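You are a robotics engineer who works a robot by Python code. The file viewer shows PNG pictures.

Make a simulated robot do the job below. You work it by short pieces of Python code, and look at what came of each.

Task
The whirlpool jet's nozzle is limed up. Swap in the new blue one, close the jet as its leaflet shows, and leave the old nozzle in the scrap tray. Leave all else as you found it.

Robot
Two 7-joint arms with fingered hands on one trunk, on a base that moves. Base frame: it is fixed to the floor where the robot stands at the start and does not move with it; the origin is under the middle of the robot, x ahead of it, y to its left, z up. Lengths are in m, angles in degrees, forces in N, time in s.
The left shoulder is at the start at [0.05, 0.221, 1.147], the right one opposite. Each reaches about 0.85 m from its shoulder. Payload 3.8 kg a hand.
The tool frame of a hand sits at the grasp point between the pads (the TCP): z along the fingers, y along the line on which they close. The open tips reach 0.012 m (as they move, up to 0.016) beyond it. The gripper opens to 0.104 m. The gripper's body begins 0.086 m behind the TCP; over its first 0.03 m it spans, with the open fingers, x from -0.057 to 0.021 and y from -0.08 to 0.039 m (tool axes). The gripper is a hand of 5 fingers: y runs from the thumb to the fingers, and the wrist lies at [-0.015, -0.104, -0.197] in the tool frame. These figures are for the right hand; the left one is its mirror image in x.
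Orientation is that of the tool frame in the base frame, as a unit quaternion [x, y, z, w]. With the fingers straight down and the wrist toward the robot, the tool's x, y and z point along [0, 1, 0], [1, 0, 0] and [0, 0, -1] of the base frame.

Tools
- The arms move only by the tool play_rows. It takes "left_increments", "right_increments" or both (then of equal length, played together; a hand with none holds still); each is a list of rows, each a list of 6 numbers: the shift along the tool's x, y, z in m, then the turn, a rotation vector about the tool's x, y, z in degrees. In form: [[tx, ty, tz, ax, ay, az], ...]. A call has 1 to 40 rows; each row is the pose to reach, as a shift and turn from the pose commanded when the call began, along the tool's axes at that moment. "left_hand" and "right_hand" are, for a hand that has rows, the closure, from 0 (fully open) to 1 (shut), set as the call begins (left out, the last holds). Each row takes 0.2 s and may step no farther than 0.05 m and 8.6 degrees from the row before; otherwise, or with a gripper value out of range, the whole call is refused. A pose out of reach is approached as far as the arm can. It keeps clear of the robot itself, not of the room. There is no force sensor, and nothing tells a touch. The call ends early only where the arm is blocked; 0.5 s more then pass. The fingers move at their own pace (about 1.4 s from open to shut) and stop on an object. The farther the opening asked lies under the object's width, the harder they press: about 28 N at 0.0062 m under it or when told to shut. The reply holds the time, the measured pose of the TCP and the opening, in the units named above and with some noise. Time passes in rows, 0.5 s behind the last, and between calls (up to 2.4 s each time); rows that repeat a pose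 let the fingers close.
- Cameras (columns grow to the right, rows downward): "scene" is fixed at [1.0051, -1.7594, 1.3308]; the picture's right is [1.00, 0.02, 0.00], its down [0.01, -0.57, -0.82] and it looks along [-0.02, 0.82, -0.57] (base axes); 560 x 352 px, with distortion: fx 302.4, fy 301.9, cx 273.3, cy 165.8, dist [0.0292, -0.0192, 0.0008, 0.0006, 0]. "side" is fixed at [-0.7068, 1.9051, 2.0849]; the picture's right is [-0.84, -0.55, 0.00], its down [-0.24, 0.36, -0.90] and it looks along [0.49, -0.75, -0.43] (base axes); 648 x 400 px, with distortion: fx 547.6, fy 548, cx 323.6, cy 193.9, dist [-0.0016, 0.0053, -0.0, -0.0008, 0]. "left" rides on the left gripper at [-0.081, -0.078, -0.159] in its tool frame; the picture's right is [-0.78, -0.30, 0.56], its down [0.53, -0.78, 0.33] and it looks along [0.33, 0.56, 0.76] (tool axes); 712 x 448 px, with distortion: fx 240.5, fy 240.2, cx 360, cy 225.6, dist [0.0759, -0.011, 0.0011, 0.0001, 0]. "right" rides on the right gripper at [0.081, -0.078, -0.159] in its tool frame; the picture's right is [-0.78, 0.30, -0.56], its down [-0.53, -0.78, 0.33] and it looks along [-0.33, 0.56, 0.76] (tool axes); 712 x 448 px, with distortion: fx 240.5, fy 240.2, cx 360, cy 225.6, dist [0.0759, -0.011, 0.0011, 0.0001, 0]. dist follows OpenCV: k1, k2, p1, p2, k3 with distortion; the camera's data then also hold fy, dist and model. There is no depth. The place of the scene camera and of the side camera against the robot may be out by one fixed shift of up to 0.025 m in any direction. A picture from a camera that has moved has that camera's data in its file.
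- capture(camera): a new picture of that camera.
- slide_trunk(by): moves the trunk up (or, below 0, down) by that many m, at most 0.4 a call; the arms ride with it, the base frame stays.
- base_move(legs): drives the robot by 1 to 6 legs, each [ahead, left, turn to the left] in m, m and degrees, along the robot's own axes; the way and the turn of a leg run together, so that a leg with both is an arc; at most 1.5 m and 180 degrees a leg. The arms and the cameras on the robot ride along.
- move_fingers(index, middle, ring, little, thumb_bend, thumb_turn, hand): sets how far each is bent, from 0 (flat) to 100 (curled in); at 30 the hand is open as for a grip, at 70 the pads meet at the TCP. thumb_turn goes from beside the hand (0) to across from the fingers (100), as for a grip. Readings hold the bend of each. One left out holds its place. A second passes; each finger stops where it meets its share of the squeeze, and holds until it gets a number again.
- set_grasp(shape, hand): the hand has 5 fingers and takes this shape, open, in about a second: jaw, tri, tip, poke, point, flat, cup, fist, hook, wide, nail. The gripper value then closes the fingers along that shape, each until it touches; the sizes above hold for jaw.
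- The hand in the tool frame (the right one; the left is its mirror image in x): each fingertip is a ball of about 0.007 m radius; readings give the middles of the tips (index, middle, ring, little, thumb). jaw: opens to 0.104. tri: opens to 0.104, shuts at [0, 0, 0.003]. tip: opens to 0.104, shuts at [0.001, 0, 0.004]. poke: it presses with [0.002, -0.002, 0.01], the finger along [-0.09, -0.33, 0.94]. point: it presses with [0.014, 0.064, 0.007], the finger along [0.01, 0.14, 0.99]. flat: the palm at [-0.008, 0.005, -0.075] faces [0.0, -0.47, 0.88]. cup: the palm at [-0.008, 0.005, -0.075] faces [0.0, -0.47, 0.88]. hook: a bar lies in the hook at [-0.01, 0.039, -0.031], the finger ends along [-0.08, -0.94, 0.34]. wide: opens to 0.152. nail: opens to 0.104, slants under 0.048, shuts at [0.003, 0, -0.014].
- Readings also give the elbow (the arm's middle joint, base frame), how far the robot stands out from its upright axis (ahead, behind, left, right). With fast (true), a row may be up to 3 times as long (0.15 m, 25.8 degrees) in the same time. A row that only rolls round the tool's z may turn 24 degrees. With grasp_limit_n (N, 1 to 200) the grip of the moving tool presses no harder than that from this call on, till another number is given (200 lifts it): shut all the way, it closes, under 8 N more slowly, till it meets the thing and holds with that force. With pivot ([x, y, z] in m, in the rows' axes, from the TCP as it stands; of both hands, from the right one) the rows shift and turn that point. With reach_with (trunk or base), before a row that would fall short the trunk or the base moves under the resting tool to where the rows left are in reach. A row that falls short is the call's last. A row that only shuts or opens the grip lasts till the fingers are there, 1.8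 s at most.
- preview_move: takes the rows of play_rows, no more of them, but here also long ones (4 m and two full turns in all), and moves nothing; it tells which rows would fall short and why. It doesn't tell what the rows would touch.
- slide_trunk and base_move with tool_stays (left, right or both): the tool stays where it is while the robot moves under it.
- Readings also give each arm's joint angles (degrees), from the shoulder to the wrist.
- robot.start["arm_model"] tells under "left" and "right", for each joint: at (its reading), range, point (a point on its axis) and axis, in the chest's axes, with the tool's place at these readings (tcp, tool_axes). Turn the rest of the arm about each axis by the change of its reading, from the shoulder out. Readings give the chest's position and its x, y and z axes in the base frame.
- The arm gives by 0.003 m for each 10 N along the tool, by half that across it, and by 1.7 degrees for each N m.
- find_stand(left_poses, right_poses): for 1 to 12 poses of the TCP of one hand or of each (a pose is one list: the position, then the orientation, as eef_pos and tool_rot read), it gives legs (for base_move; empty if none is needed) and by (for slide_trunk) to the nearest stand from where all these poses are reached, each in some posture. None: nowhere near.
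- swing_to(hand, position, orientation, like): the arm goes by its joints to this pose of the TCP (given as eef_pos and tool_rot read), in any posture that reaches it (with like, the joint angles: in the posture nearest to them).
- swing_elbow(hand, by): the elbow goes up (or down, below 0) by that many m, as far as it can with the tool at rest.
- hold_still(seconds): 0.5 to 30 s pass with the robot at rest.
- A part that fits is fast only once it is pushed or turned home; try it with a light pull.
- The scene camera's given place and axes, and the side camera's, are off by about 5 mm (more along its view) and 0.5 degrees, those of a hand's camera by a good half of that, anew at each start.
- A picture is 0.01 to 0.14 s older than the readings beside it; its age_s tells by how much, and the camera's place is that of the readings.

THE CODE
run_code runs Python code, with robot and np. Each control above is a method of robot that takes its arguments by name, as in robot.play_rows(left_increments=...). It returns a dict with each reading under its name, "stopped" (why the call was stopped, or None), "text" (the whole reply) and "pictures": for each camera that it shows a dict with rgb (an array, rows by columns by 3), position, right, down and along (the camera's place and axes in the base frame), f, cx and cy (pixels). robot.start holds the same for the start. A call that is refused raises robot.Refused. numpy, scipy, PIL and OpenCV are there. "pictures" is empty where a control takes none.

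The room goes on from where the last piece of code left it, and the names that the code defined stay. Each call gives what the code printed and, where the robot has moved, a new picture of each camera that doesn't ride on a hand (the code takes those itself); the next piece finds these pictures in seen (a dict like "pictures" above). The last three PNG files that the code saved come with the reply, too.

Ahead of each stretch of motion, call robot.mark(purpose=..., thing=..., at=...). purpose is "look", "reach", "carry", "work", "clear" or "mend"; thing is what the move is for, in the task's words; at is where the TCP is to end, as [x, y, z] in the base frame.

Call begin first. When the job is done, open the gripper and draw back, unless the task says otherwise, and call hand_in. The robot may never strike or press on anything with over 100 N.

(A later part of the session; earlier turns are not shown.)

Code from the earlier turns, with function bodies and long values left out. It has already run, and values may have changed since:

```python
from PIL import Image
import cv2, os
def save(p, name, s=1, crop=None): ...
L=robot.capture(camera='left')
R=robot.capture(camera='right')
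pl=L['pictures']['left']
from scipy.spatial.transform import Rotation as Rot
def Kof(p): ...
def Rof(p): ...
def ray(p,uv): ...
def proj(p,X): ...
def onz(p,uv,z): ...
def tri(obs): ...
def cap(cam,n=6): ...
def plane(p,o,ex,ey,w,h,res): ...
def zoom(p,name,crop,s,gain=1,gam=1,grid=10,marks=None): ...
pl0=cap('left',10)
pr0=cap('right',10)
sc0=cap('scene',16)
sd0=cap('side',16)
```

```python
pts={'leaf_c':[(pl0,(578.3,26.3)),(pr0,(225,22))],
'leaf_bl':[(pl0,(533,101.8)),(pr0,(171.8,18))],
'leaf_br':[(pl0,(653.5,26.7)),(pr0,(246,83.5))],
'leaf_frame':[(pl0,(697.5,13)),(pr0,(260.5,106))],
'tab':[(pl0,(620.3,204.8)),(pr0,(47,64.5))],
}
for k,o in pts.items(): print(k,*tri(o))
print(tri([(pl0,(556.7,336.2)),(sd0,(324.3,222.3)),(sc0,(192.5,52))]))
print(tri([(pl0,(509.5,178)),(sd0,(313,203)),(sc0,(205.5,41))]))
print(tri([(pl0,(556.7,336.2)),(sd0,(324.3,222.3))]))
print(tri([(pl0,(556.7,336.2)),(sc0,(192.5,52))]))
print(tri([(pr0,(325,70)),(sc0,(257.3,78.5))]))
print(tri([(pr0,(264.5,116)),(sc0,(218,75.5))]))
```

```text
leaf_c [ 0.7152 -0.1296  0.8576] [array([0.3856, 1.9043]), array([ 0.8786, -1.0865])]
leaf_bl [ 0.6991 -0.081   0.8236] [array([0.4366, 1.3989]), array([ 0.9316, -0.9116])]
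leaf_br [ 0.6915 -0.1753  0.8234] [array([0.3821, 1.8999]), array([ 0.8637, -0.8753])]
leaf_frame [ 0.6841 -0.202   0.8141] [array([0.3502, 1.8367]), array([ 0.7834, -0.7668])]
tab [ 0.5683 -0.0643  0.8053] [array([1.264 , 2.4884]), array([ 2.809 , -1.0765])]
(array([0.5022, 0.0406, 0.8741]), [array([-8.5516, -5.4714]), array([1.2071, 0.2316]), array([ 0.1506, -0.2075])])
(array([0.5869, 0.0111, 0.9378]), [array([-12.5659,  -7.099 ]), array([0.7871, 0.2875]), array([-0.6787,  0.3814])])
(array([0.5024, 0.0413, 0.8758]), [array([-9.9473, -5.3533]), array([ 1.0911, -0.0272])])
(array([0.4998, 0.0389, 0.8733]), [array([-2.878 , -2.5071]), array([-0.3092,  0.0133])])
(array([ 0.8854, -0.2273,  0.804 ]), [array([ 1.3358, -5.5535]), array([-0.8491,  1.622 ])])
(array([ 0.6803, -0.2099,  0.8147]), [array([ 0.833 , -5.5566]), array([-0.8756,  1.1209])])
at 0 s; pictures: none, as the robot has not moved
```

```python
def topview(p,z,x1=0.80,y1=0.30,w=0.6,h=0.45,res=0.0005,gain=1.4,step=0.05):
    a=plane(p,[x1,y1,z],[0,-1,0],[-1,0,0],w,h,res)
    a=np.ascontiguousarray(np.clip(a*gain,0,255).astype(np.uint8))
    for y in np.arange(np.floor(y1/step)*step,y1-w,-step):
        c=int((y1-y)/res); cv2.line(a,(c,0),(c,10),(255,255,0),1); cv2.putText(a,'%.3f'%y,(c-18,24),0,.4,(255,255,0),1)
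    for x in np.arange(np.floor(x1/step)*step,x1-h,-step):
        c=int((x1-x)/res); cv2.line(a,(0,c),(10,c),(255,255,0),1); cv2.putText(a,'%.3f'%x,(12,c+4),0,.4,(255,255,0),1)
    return a
a=topview(pl0,0.805,h=0.5); b=topview(pr0,0.805,h=0.5)
m=(a.sum(2)==0)[...,None]
Image.fromarray(np.where(m,b,a)).save('a.png')
A=tri(pts['leaf_bl'])[0]; B=tri(pts['leaf_br'])[0]; C=tri(pts['leaf_c'])[0]
ex=(B-A)/np.linalg.norm(B-A); up=C-A; up-=ex*(up@ex); up/=np.linalg.norm(up); print(ex,up)
leaf_o=A-ex*0.30+up*0.33
Image.fromarray(np.clip(plane(pl0,leaf_o,ex,-up,0.46,0.36,0.00035)*1.6,0,255).astype(np.uint8)).save('b.png')
Image.fromarray(np.clip(plane(sd0,leaf_o,ex,-up,0.46,0.36,0.00035)*1.3,0,255).astype(np.uint8)).save('c.png')
```

```text
[-0.0808 -0.9967 -0.0019] [ 0.5018 -0.0424  0.8639]
at 0 s; pictures: a.png, b.png, c.png
```

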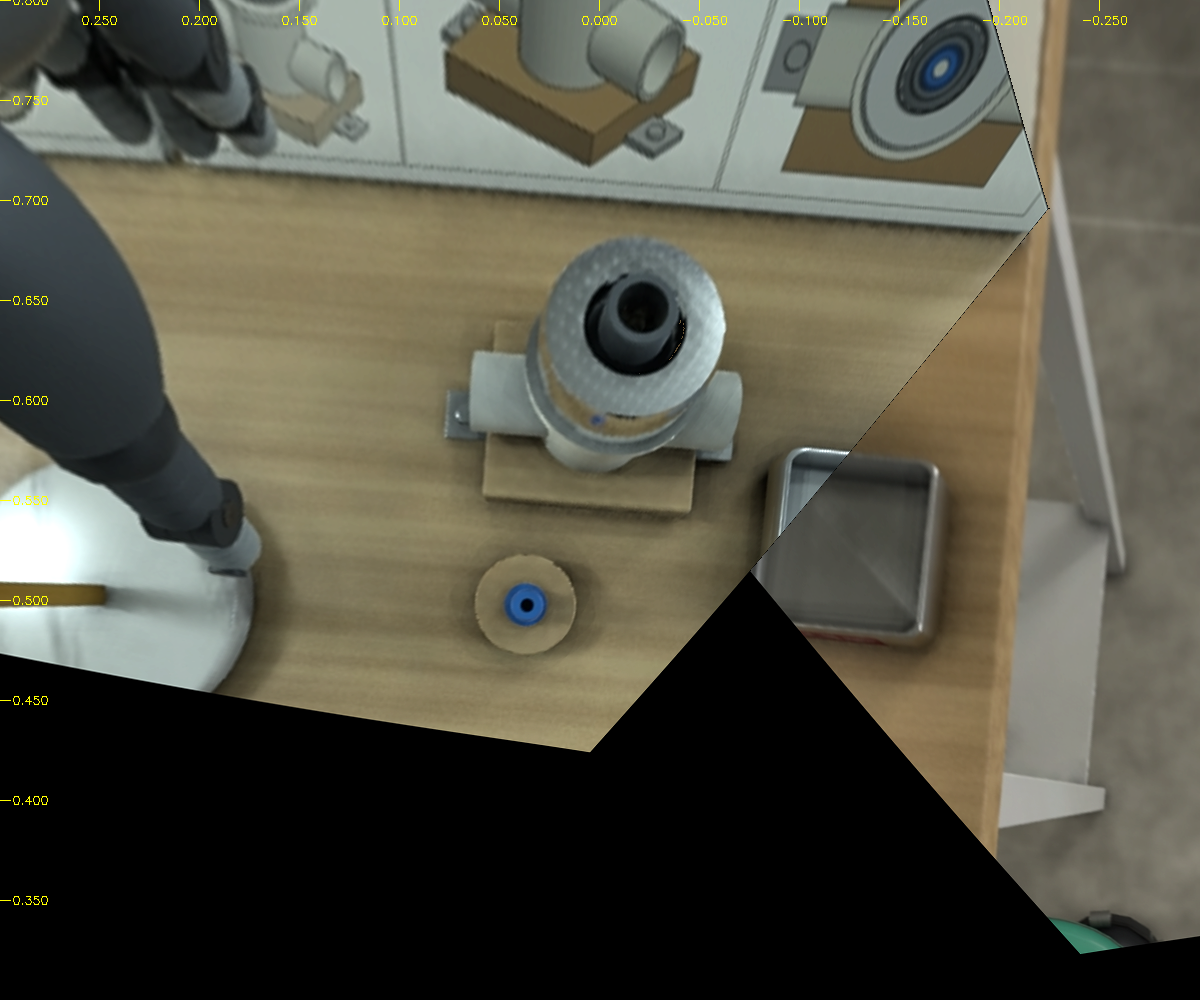

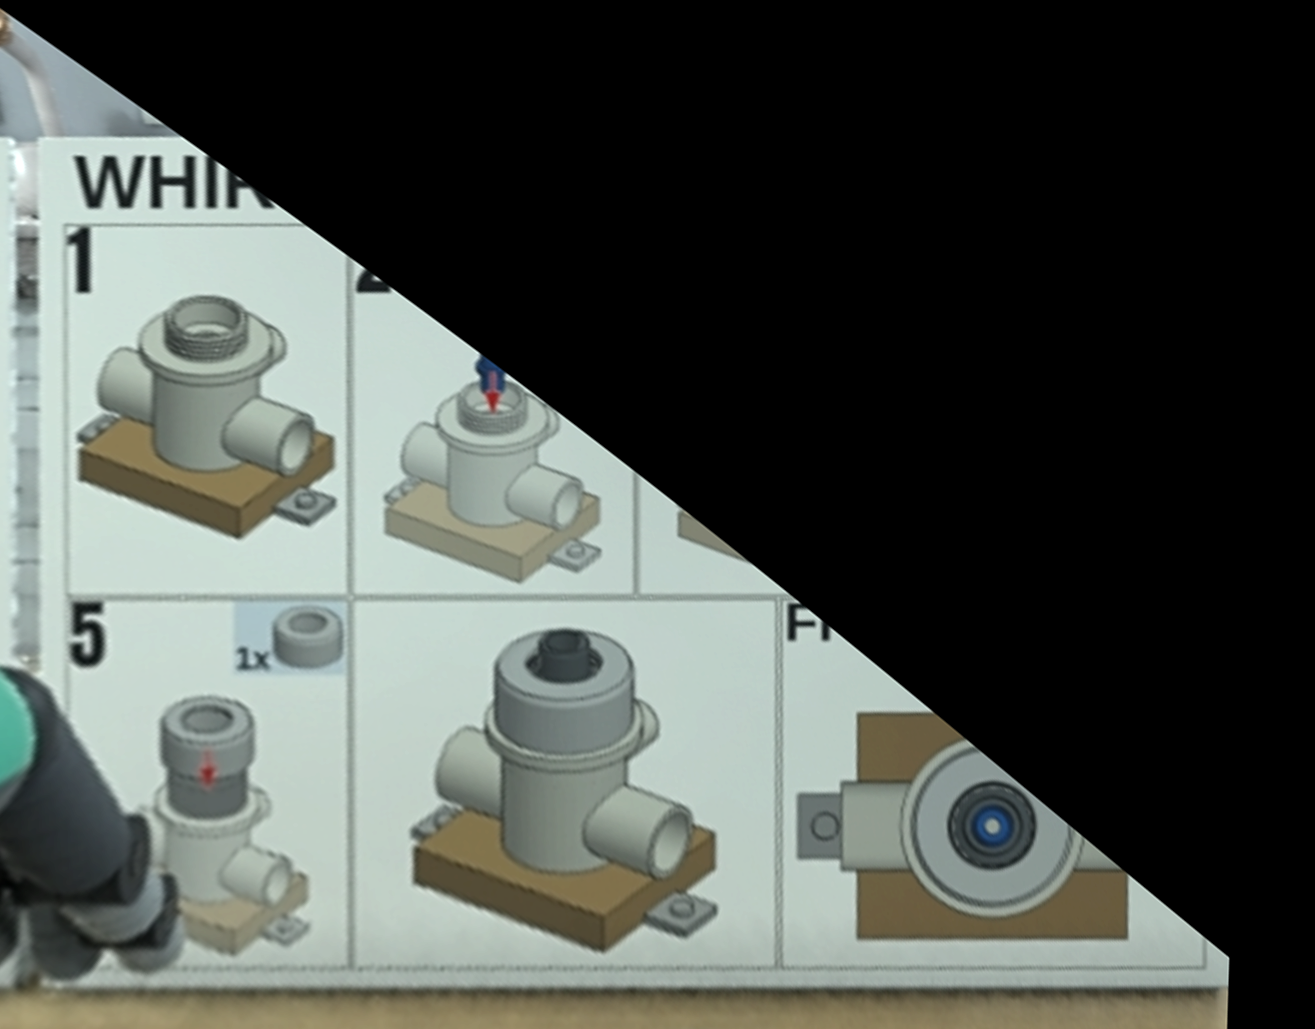

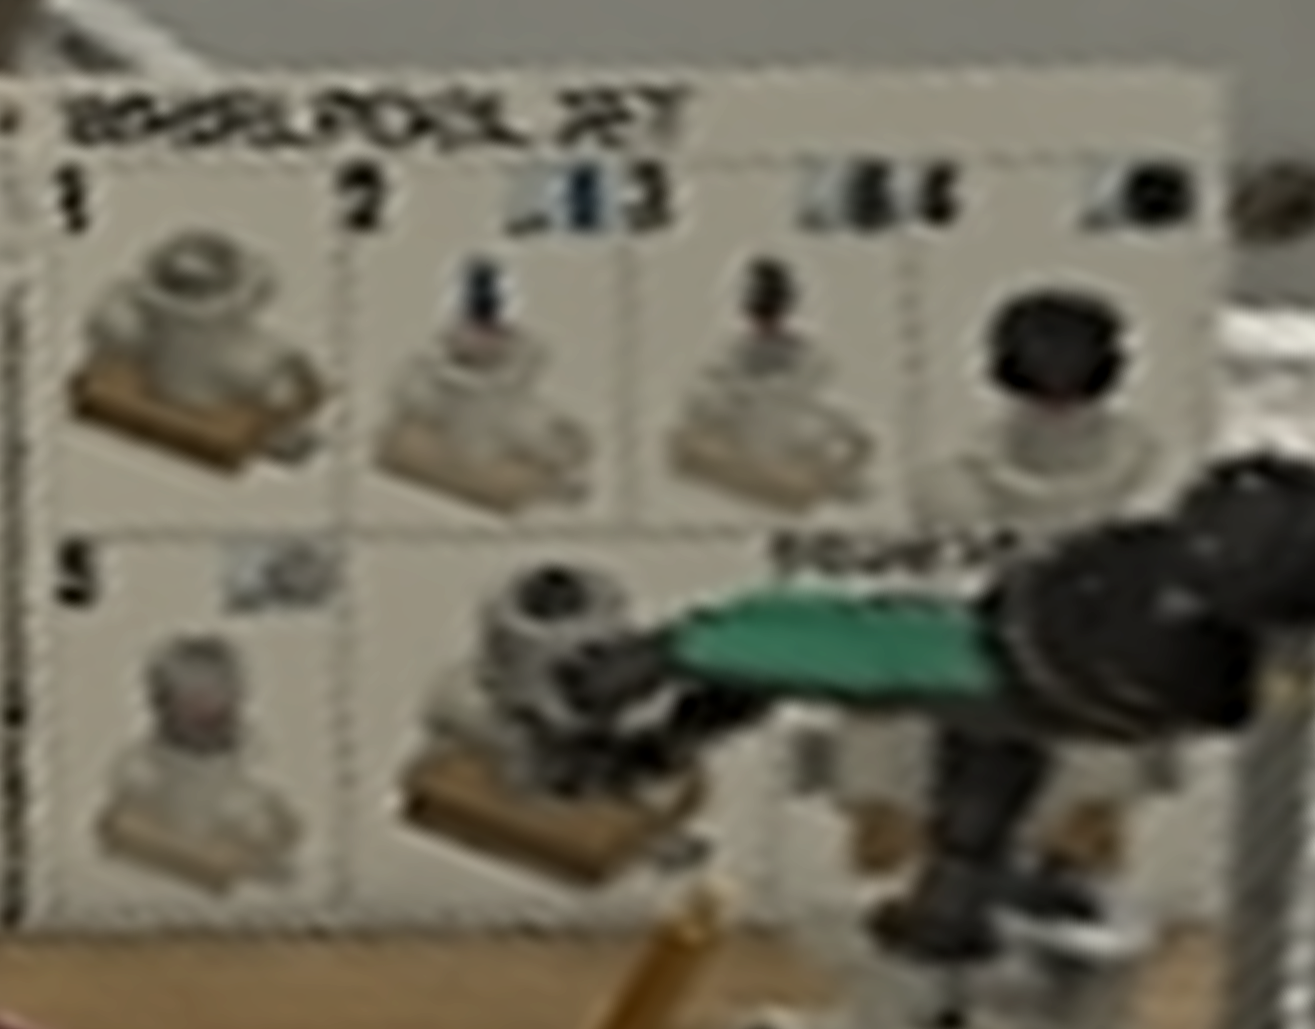

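```python
print('rod top',tri([(sd0,(297.6,211.5)),(sc0,(198.8,31))]))
R0=np.array([[0,1,0],[1,0,0],[0,0,-1.]]).T
def Ry(psi): return Rot.from_euler('z',psi,degrees=True).as_matrix()@R0
st=robot.start
cmd={h:(np.array(st[h+'_eef_pos']),Rot.from_quat(st[h+'_tool_rot']).as_matrix()) for h in ['left','right']}
def torow(h,p,Rm,base=None):
    p0,Q=base if base is not None else cmd[h]
    return list(Q.T@(np.array(p)-p0))+list(np.degrees(Rot.from_matrix(Q.T@Rm).as_rotvec()))
def prev(h,poses,**k):
    rows=[[float(x) for x in torow(h,p,Rm)] for p,Rm in poses]
    r=robot.preview_move(**{h+'_increments':rows},**k); return r['text']
J=np.array([0.588,0.003,0.91])
for sgn in (1,-1):
    print('left',sgn,prev('left',[(J+[0,0.1,0.05],Ry(0)),(J,Ry(0))]+[(J,Ry(sgn*a)) for a in range(10,171,10)]))
```

```text
rod top (array([0.5374, 0.179 , 0.9696]), [array([3.9947, 2.4146]), array([ 2.8267, -1.9638])])
left 1 left hand would fall short: row 12, 13, 14, 15, 16, 17, 18, 19 (row 12: joint 2 at its end (1 is at the shoulder); short by 0.002 m and 5.0 degrees; no clear posture reaches the last pose from here; it does with the base 0.1 m ahead and 0.0 to the left and the trunk moved by -0.15; it does with the tool turned by [-5.0, -30.0, 0.0] degrees about the base axes; with reach_with the robot looks for a place from which the rows are in reach)
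left fingertips at the last pose, as now bent (base frame): [[0.533, 0.018, 0.907], [0.529, 0.002, 0.906], [0.525, -0.015, 0.91], [0.525, -0.03, 0.929], [0.647, -0.008, 0.908]]
left -1 left hand would fall short: row 15, 16, 17, 18, 19 (row 15: the arm is stretched; short by 0.002 m and 7.0 degrees; no clear posture reaches the last pose from here; it does with the base 0.1 m ahead and 0.0 to the left and the trunk moved by -0.15; it does with the tool turned by [-17.0, -25.0, 0.0] degrees about the base axes; with reach_with the robot looks for a place from which the rows are in reach)
left fingertips at the last pose, as now bent (base frame): [[0.531, -0.002, 0.907], [0.533, -0.019, 0.906], [0.535, -0.036, 0.91], [0.54, -0.05, 0.929], [0.647, 0.012, 0.908]]
at 0 s; pictures: scene, side
```

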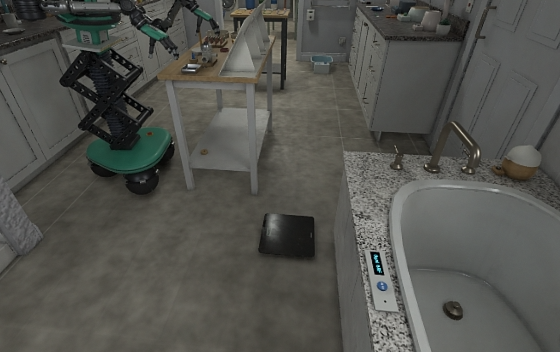

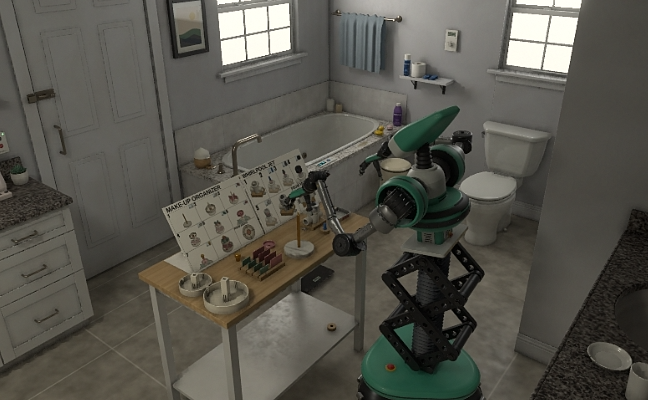

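```python
for sgn in (1,-1):
    print('right',sgn,prev('right',[(J+[0,-0.15,0.05],Ry(0)),(J+[0,-0.1,0],Ry(0))]+[(J+[0,-0.1,0],Ry(sgn*a)) for a in range(10,171,10)]))
for z in np.arange(0.8,1.05,0.025): print(round(z,3),proj(sd0,[0.502,0.247,z]),proj(sc0,[0.502,0.247,z]),proj(pl0,[0.502,0.247,z]))
def fitc(p,uvs,z):
    P=np.array([onz(p,uv,z)[:2] for uv in uvs]); A=np.c_[2*P,np.ones(len(P))]; s=np.linalg.lstsq(A,(P**2).sum(1),rcond=None)[0]
    r=np.sqrt(s[2]+s[0]**2+s[1]**2); return s[:2],r,np.std(np.linalg.norm(P-s[:2],axis=1))
cov=[(466,193),(474,175),(490,161),(510,151.5),(530,150),(548,154),(562,165),(567,182),(562,200),(545,215),(520,224),(500,224.5),(480,218),(469,206)]
hole=[(483.5,189),(490,200),(508,206.5),(525,203),(538,192),(541,182),(536,171)]
eye=[(495.5,181),(500,171),(511,167.5),(521,171),(523,177),(518,185),(507,188.5),(499,186.5)]
flg=[(466.5,210),(472,225),(490,238),(515,242.5),(540,239),(560,228),(571,214),(573.5,202)]
for n,u in [('cov',cov),('hole',hole),('eye',eye),('flg',flg)]:
    for z in (0.885,0.895,0.905,0.915,0.925,0.935): print(n,z,*fitc(pl0,u,z))
for z in (0.815,0.82,0.825):
    print([onz(pl0,u,z) for u in [(451.5,219),(491,286.5),(619.5,241)]])
print([onz(pl0,u,0.808) for u in [(447.5,252),(457.5,270),(620.3,204.8)]])
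```

```text
right 1 right hand would fall short: row 7, 8, 9, 10, 11, 12, 13, 14, 15, 16, 17, 18, 19 (row 7: joint 7 at its end (1 is at the shoulder); short by 0.0 m and 7.0 degrees; no clear posture reaches the last pose from here; it does with the base 0.1 m ahead and 0.0 to the left; it does with the tool turned by [-5.0, -30.0, 0.0] degrees about the base axes; with reach_with the robot looks for a place from which the rows are in reach)
right fingertips at the last pose, as now bent (base frame): [[0.529, -0.092, 0.906], [0.531, -0.075, 0.905], [0.534, -0.058, 0.909], [0.538, -0.044, 0.928], [0.645, -0.106, 0.907]]
right -1 right hand would fall short: row 15, 16, 17, 18, 19 (row 15: joint 3, 6 at its end (1 is at the shoulder); short by 0.002 m and 5.0 degrees; no clear posture reaches the last pose from here; it does with the base 0.1 m ahead and 0.0 to the left; it does with the tool turned by [5.0, -30.0, 0.0] degrees about the base axes; with reach_with the robot looks for a place from which the rows are in reach)
right fingertips at the last pose, as now bent (base frame): [[0.531, -0.112, 0.906], [0.527, -0.095, 0.905], [0.524, -0.079, 0.909], [0.523, -0.064, 0.928], [0.645, -0.086, 0.907]]
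0.8 [[299.8947 256.281 ]] [[202.0529  55.3756]] [[363.3054 400.283 ]]
0.825 [[299.7886 251.3981]] [[201.5174  51.3446]] [[350.741  405.2228]]
0.85 [[299.6814 246.4709]] [[200.9736  47.2521]] [[336.2163 411.0073]]
0.875 [[299.5733 241.4988]] [[200.4213  43.0967]] [[319.2105 417.8738]]
0.9 [[299.464  236.4811]] [[199.8604  38.8769]] [[298.995  426.1555]]
0.925 [[299.3537 231.4173]] [[199.2907  34.5913]] [[274.5194 436.331 ]]
0.95 [[299.2424 226.3066]] [[198.712   30.2383]] [[244.2169 449.105 ]]
0.975 [[299.1299 221.1485]] [[198.1243  25.8165]] [[205.6699 465.5341]]
1.0 [[299.0163 215.9423]] [[197.5272  21.3243]] [[155.0417 487.1993]]
1.025 [[298.9015 210.6873]] [[196.9207  16.7602]] [[ 86.2782 516.2762]]
cov 0.885 [0.5977 0.0001] 0.03231294206873982 0.0006092980407750557
cov 0.895 [0.593  0.0022] 0.030743590826947755 0.0005797061009608352
cov 0.905 [0.5883 0.0044] 0.029174239585135188 0.0005501141611465747
cov 0.915 [0.5835 0.0065] 0.027604888343333772 0.0005205222213323624
cov 0.925 [0.5788 0.0087] 0.026035537101536083 0.0004909302815181559
cov 0.935 [0.574  0.0108] 0.024466185859728453 0.00046133834170388285
hole 0.885 [ 0.5993 -0.0004] 0.01846831131186819 0.00024029338294716886
hole 0.895 [0.5945 0.0018] 0.017571355930039303 0.00022862299038051262
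hole 0.905 [0.5897 0.0039] 0.01667440054821352 0.00021695259781391953
hole 0.915 [0.5849 0.0061] 0.01577744516637073 0.00020528220524725587
hole 0.925 [0.5801 0.0083] 0.014880489784542527 0.00019361181268056003
hole 0.935 [0.5753 0.0104] 0.013983534402719187 0.00018194142011396252
eye 0.885 [ 0.6057 -0.0029] 0.009339780679091263 0.00016159987184873094
eye 0.895 [ 0.6006 -0.0006] 0.008886173069605768 0.00015375140794156064
eye 0.905 [0.5954 0.0017] 0.008432565460116274 0.00014590294403424043
eye 0.915 [0.5903 0.004 ] 0.007978957850640548 0.000138054480127114
eye 0.925 [0.5852 0.0063] 0.007525350241172341 0.0001302060162199497
eye 0.935 [0.5801 0.0086] 0.007071742631697042 0.0001223575523128067
flg 0.885 [0.5859 0.0059] 0.033330354468874 0.000263780719938012
flg 0.895 [0.5818 0.0078] 0.03171159028875088 0.00025096961163601205
flg 0.905 [0.5776 0.0096] 0.030092826108615033 0.00023815850333402838
flg 0.915 [0.5735 0.0115] 0.028474061928486435 0.0002253473950320102
flg 0.925 [0.5693 0.0133] 0.026855297748348706 0.00021253628673002746
flg 0.935 [0.5651 0.0152] 0.02523653356822813 0.00019972517842800684
[array([0.6337, 0.0521, 0.815 ]), array([0.5502, 0.0572, 0.815 ]), array([ 0.5435, -0.0419,  0.815 ])]
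[array([0.6313, 0.0519, 0.82  ]), array([0.5493, 0.057 , 0.82  ]), array([ 0.5427, -0.0404,  0.82  ])]
[array([0.6289, 0.0518, 0.825 ]), array([0.5484, 0.0567, 0.825 ]), array([ 0.5419, -0.0388,  0.825 ])]
[array([0.6036, 0.0762, 0.808 ]), array([0.5804, 0.0771, 0.808 ]), array([ 0.5699, -0.0641,  0.808 ])]
at 0 s; pictures: scene, side
```

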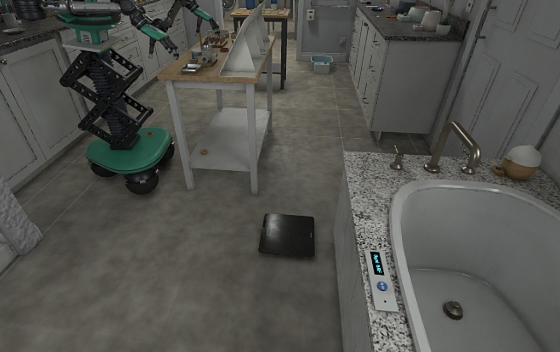

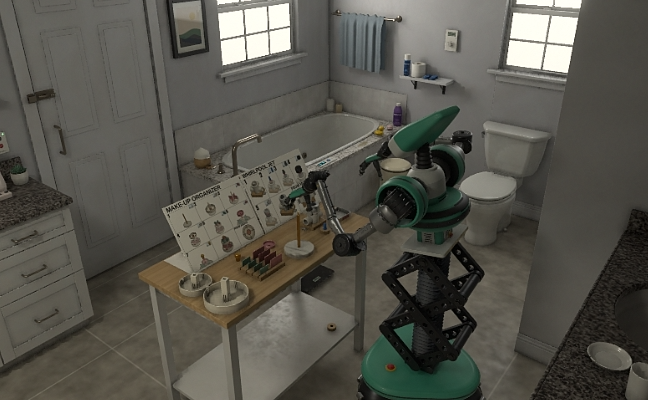

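```python
def camfrom(h,p,Rm):
    p0=pl0 if h=='left' else pr0
    T=Rot.from_quat(st[h+'_tool_rot']).as_matrix(); t=np.array(st[h+'_eef_pos'])
    q={k:p0[k] for k in ['f','fy','cx','cy','dist']}
    q['position']=np.array(p)+Rm@T.T@(np.array(p0['position'])-t)
    for k in ['right','down','along']: q[k]=Rm@T.T@np.array(p0[k])
    return q
lp=lambda u,v: leaf_o+ex*u*0.00035-up*v*0.00035
P=np.array([lp(350,225),lp(635,225),lp(920,225),lp(1200,225),lp(350,600),lp(1200,600),[0.587,0.005,0.91]])
print(P)
for h,p,psi in [('left',(0.587,0.005,0.97),-30),('left',(0.587,0.005,0.97),-45),('left',(0.587,0.005,0.95),-30),('right',(0.52,-0.24,0.98),30),('right',(0.55,-0.22,1.0),35)]:
    print(h,p,psi,proj(camfrom(h,p,Ry(psi)),P).round(0).tolist())
```

```text
[[ 0.8396  0.0852  1.041 ]
 [ 0.8315 -0.0142  1.0408]
 [ 0.8234 -0.1136  1.0406]
 [ 0.8155 -0.2113  1.0404]
 [ 0.7737  0.0908  0.9276]
 [ 0.7496 -0.2057  0.927 ]
 [ 0.587   0.005   0.91  ]]
left (0.587, 0.005, 0.97) -30 [[159.0, 209.0], [205.0, 140.0], [250.0, 68.0], [297.0, -10.0], [262.0, 260.0], [384.0, 80.0], [397.0, 284.0]]
left (0.587, 0.005, 0.97) -45 [[131.0, 266.0], [177.0, 187.0], [216.0, 114.0], [251.0, 46.0], [252.0, 300.0], [343.0, 109.0], [397.0, 284.0]]
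left (0.587, 0.005, 0.95) -30 [[137.0, 202.0], [185.0, 129.0], [233.0, 52.0], [282.0, -32.0], [249.0, 257.0], [377.0, 67.0], [387.0, 281.0]]
right (0.52, -0.24, 0.98) 30 [[411.0, -65.0], [445.0, 2.0], [479.0, 67.0], [514.0, 130.0], [334.0, 12.0], [423.0, 181.0], [250.0, 70.0]]
right (0.55, -0.22, 1.0) 35 [[415.0, -17.0], [445.0, 45.0], [476.0, 108.0], [508.0, 171.0], [340.0, 48.0], [417.0, 213.0], [250.0, 103.0]]
at 0 s; pictures: none, as the robot has not moved
```

```python
from scipy.interpolate import PchipInterpolator
from scipy.spatial.transform import Slerp
cmd={h:(np.array(st[h+'_eef_pos']),R0.copy()) for h in ['left','right']}
last=dict(st); views=[]
def yaw(Rm): return np.degrees(np.arctan2(Rm[1,1],Rm[0,1]))
def meas(h,r=None):
    r=r or last; return np.array(r[h+'_eef_pos']),Rot.from_quat(r[h+'_tool_rot']).as_matrix()
def show(r,hs=('left',)):
    print('t',r['time'],'stopped',r['stopped'],'chest',r.get('chest position'))
    for h in hs:
        p,Q=meas(h,r)
        print(h,p,'yaw %.1f'%yaw(Q),'err mm',((p-cmd[h][0])*1000).round(1),'rot err',np.degrees(Rot.from_matrix(Q@cmd[h][1].T).as_rotvec()).round(2),'open',r[h+'_opening'],'bend',r[h+'_bend'])
        print('   joints',r[h+'_joint angles'],'elbow',r[h+'_elbow']); print('   tips',r[h+'_fingertips'])
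def path(h,wps,v=0.03,w=7.5,n=None,start=None,nmin=2):
    p0,Q0=start if start is not None else cmd[h]
    Ps=[p0]+[np.array(p,float) for p,_ in wps]; Qs=[Q0]+[Ry(q) if np.isscalar(q) else q for _,q in wps]
    seg=[max(np.linalg.norm(Ps[i+1]-Ps[i])/v,np.degrees(Rot.from_matrix(Qs[i].T@Qs[i+1]).magnitude())/w,1e-3) for i in range(len(wps))]
    s=np.r_[0,np.cumsum(seg)]
    f=PchipInterpolator(s,np.array(Ps)); g=Slerp(s,Rot.from_matrix(np.array(Qs)))
    N=n or max(nmin,int(np.ceil(s[-1]*1.15+0.5)))
    while True:
        u=np.arange(1,N+1)/N; e=np.clip(0.55*u+0.45*(3*u*u-2*u**3),0,1)*s[-1]; e=np.minimum(e,s[-1])
        out=[(f(x),g(x).as_matrix()) for x in e]
        pp=[(p0,Q0)]+out
        if all(np.linalg.norm(pp[i+1][0]-pp[i][0])<0.049 and np.degrees(Rot.from_matrix(pp[i][1].T@pp[i+1][1]).magnitude())<8.5 for i in range(N)): return out
        N+=1
def play(left=None,right=None,lh=None,rh=None,quiet=False,**k):
    global last
    n=max(len(left or []),len(right or [])); a={}; ends={}
    for h,ps,g in (('left',left,lh),('right',right,rh)):
        if ps:
            ps=list(ps)+[ps[-1]]*(n-len(ps)); ends[h]=ps[-1]
            a[h+'_increments']=[[float(x) for x in torow(h,p,Q)] for p,Q in ps]
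            if g is not None: a[h+'_hand']=float(g)
    r=robot.play_rows(**a,**k); last=r
    for h in ends: cmd[h]=(np.array(ends[h][0]),np.array(ends[h][1]))
    if r['stopped']: print('STOPPED',r['text'])
    if not quiet: show(r,tuple(ends))
    return r
def look(h='left',n=6,name=None):
    p=cap(h,n); p['hand']=h; p['tcp'],p['Q']=meas(h); p['name']=name; views.append(p); return p
for h,p in (('left',pl0),('right',pr0)):
    p['hand']=h; p['tcp'],p['Q']=meas(h); p['name']='start'; views.append(p)
robot.mark(purpose='reach',thing="the jet's chrome cover",at=[0.587,0.005,0.906])
last=robot.set_grasp(shape='tri',hand='left'); show(last)
r=play(left=path('left',[((0.581,0.075,0.966),-20),((0.587,0.005,0.975),-45)]))
print(r['text'])
v1=look('left',8,'over')
zoom(v1,'a.png',(0,0,712,448),2,1.4,grid=50)
Image.fromarray(np.clip(plane(v1,leaf_o,ex,-up,0.46,0.36,0.00033)*1.6,0,255).astype(np.uint8)).save('b.png')
```

```text
t 0.9 stopped None chest [0.0106, -0.0002, 1.1521]
left [0.5764 0.1265 0.9314] yaw 0.0 err mm [-0.1  0.   0.1] rot err [0. 0. 0.] open 0.102 bend [31.0, 30.0, 92.0, 92.0, 30.0, 97.0]
   joints [44.5, 12.0, -22.2, 103.7, 11.0, -98.4, 24.3] elbow [0.2452, 0.2723, 0.9337]
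   tips [[-0.0084, 0.0577, 0.0028], [0.0088, 0.0578, 0.0045], [0.0259, -0.0077, -0.0497], [0.0357, -0.0089, -0.0543], [-0.0003, -0.0583, 0.0019]]
t 3.0 stopped None chest [0.0105, -0.0001, 1.1522]
left [0.5882 0.0051 0.9744] yaw -44.8 err mm [ 1.2  0.1 -0.6] rot err [ 0.19 -0.17  0.18] open 0.102 bend [31.0, 30.0, 95.0, 96.0, 30.0, 97.0]
   joints [63.5, 11.5, -35.3, 86.5, 45.1, -87.9, -2.2] elbow [0.3034, 0.2608, 1.0019]
   tips [[-0.0084, 0.0577, 0.0028], [0.0088, 0.0578, 0.0045], [0.0243, -0.0073, -0.0547], [0.0366, -0.0087, -0.0614], [-0.0006, -0.06, 0.0022]]
time: 3.0
left_eef_pos: [0.5882, 0.0051, 0.9744]
left_tool_rot: [0.923, 0.384, 0.002, -0.001]
left_opening: 0.102
left_shape: tri
left_bend: [31.0, 30.0, 95.0, 96.0, 30.0, 97.0]
left_fingertips: [[-0.0084, 0.0577, 0.0028], [0.0088, 0.0578, 0.0045], [0.0243, -0.0073, -0.0547], [0.0366, -0.0087, -0.0614], [-0.0006, -0.06, 0.0022]]
left_joint angles: [63.5, 11.5, -35.3, 86.5, 45.1, -87.9, -2.2]
left_elbow: [0.3034, 0.2608, 1.0019]
right_eef_pos: [0.4816, -0.3656, 0.9396]
right_tool_rot: [0.707, 0.707, 0.0, -0.001]
right_opening: 0.1038
right_shape: jaw
right_bend: [30.0, 30.0, 30.0, 30.0, 30.0, 97.0]
right_fingertips: [[0.0059, 0.0573, 0.0025], [-0.0108, 0.059, 0.0049], [-0.0286, 0.0589, -0.0002], [-0.0425, 0.0567, -0.0192], [0.0, -0.0591, 0.002]]
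right_joint angles: [24.5, 92.6, -19.4, 120.0, -110.4, 54.6, -143.4]
right_elbow: [0.0762, -0.5114, 1.16]
left joints allow a turn about the tool's z of: [70.0, -80.0]
trunk travel left (down, up): [-0.225, 0.231]
robot x, y, heading: [0.0007, -0.0013, 0.0]
stands out: [0.655, 0.316, 0.335, 0.579]
chest position: [0.0105, -0.0001, 1.1522]
chest axes: [[0.99, 0.0, -0.1408], [0.0, 1.0, 0.0], [0.1408, 0.0, 0.99]]
at 3 s; pictures: scene, side, a.png, b.png
```

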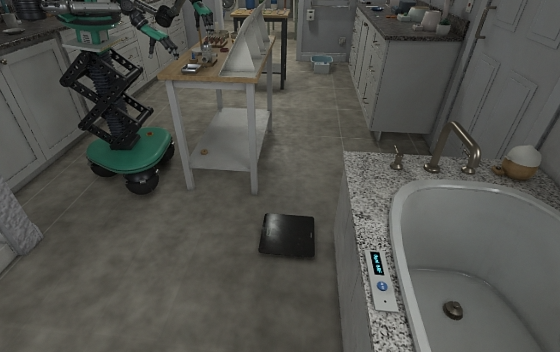

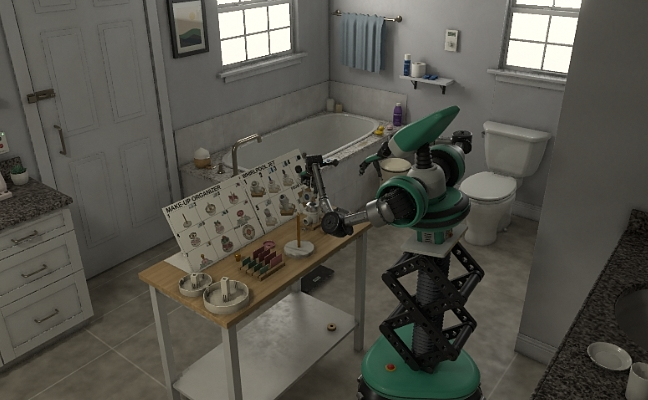

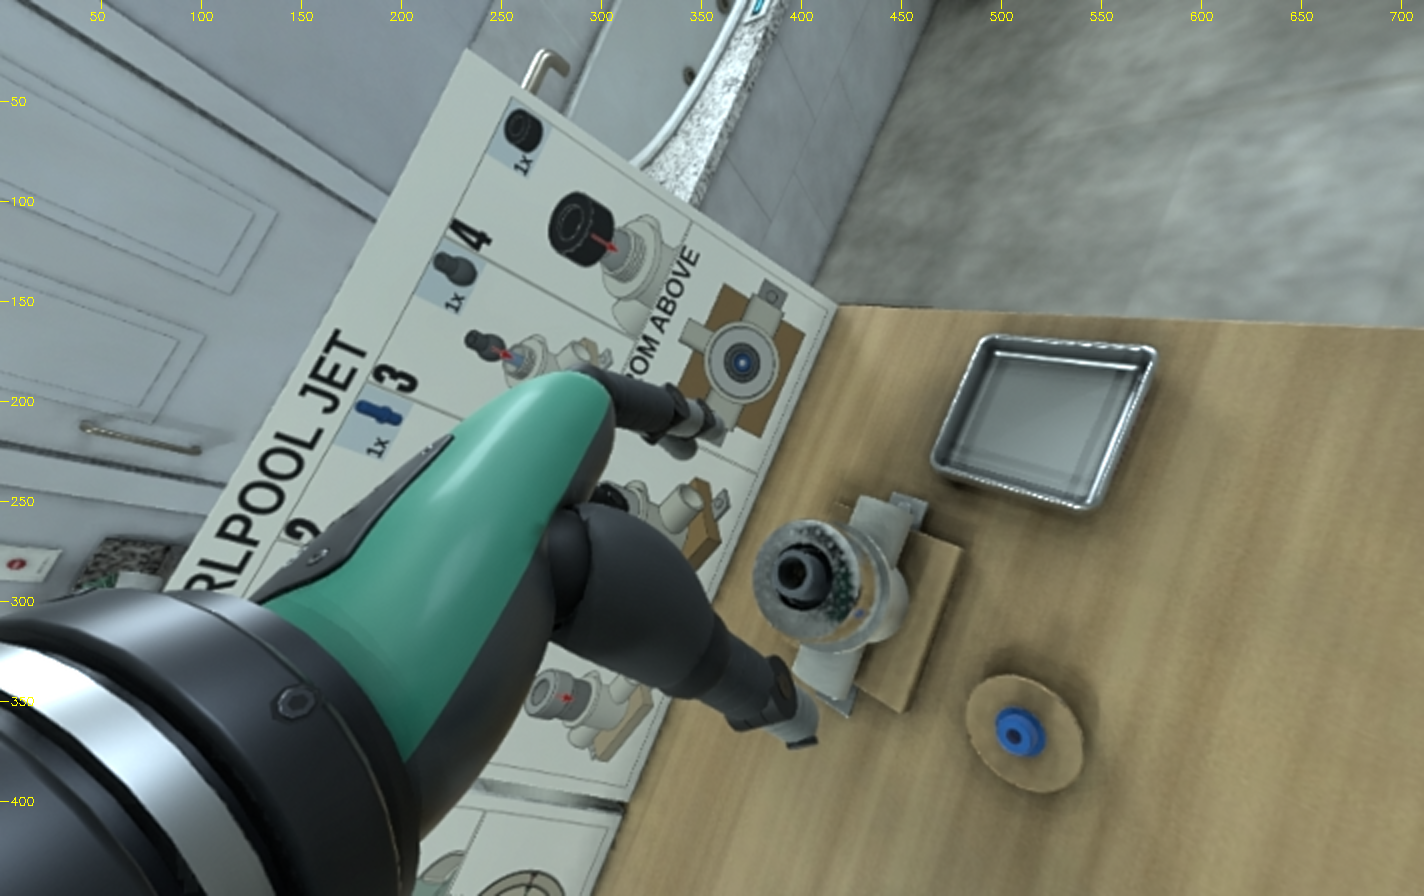

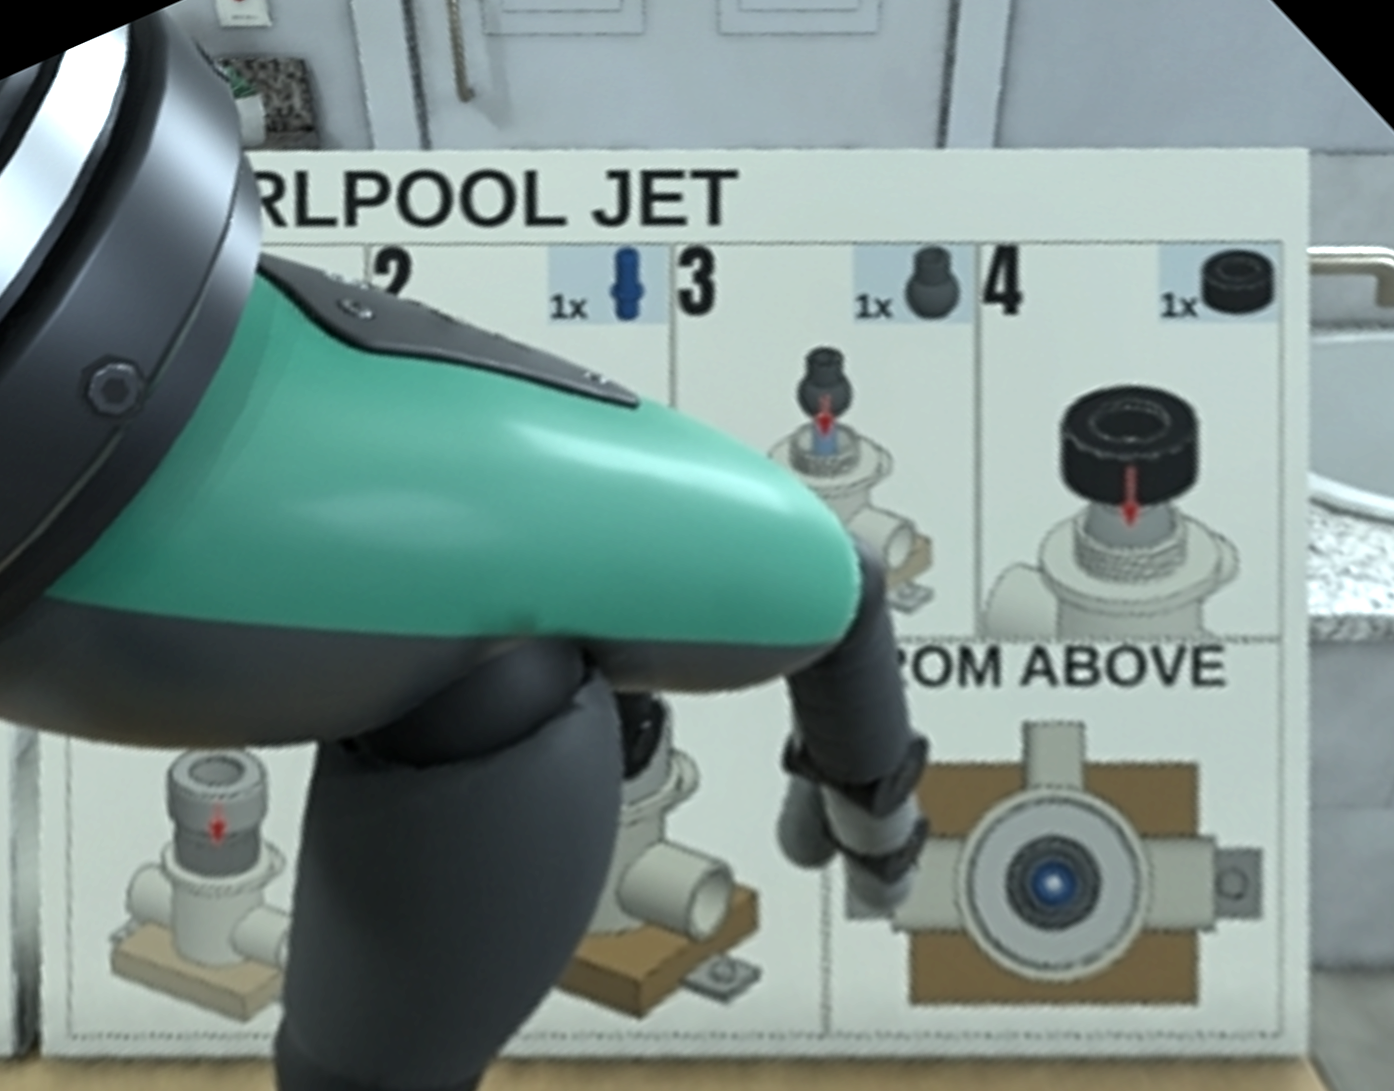

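```python
zoom(v1,'a.png',(365,235,495,365),9,1.4)
zoom(v1,'b.png',(475,325,555,405),12,1.4)
a=plane(v1,lp(500,220),ex,-up,0.25,0.14,0.00016); Image.fromarray((255*np.clip(a/255*1.5,0,1)**0.7).astype(np.uint8)).save('c.png')
```

```text
at 3 s; pictures: a.png, b.png, c.png
```

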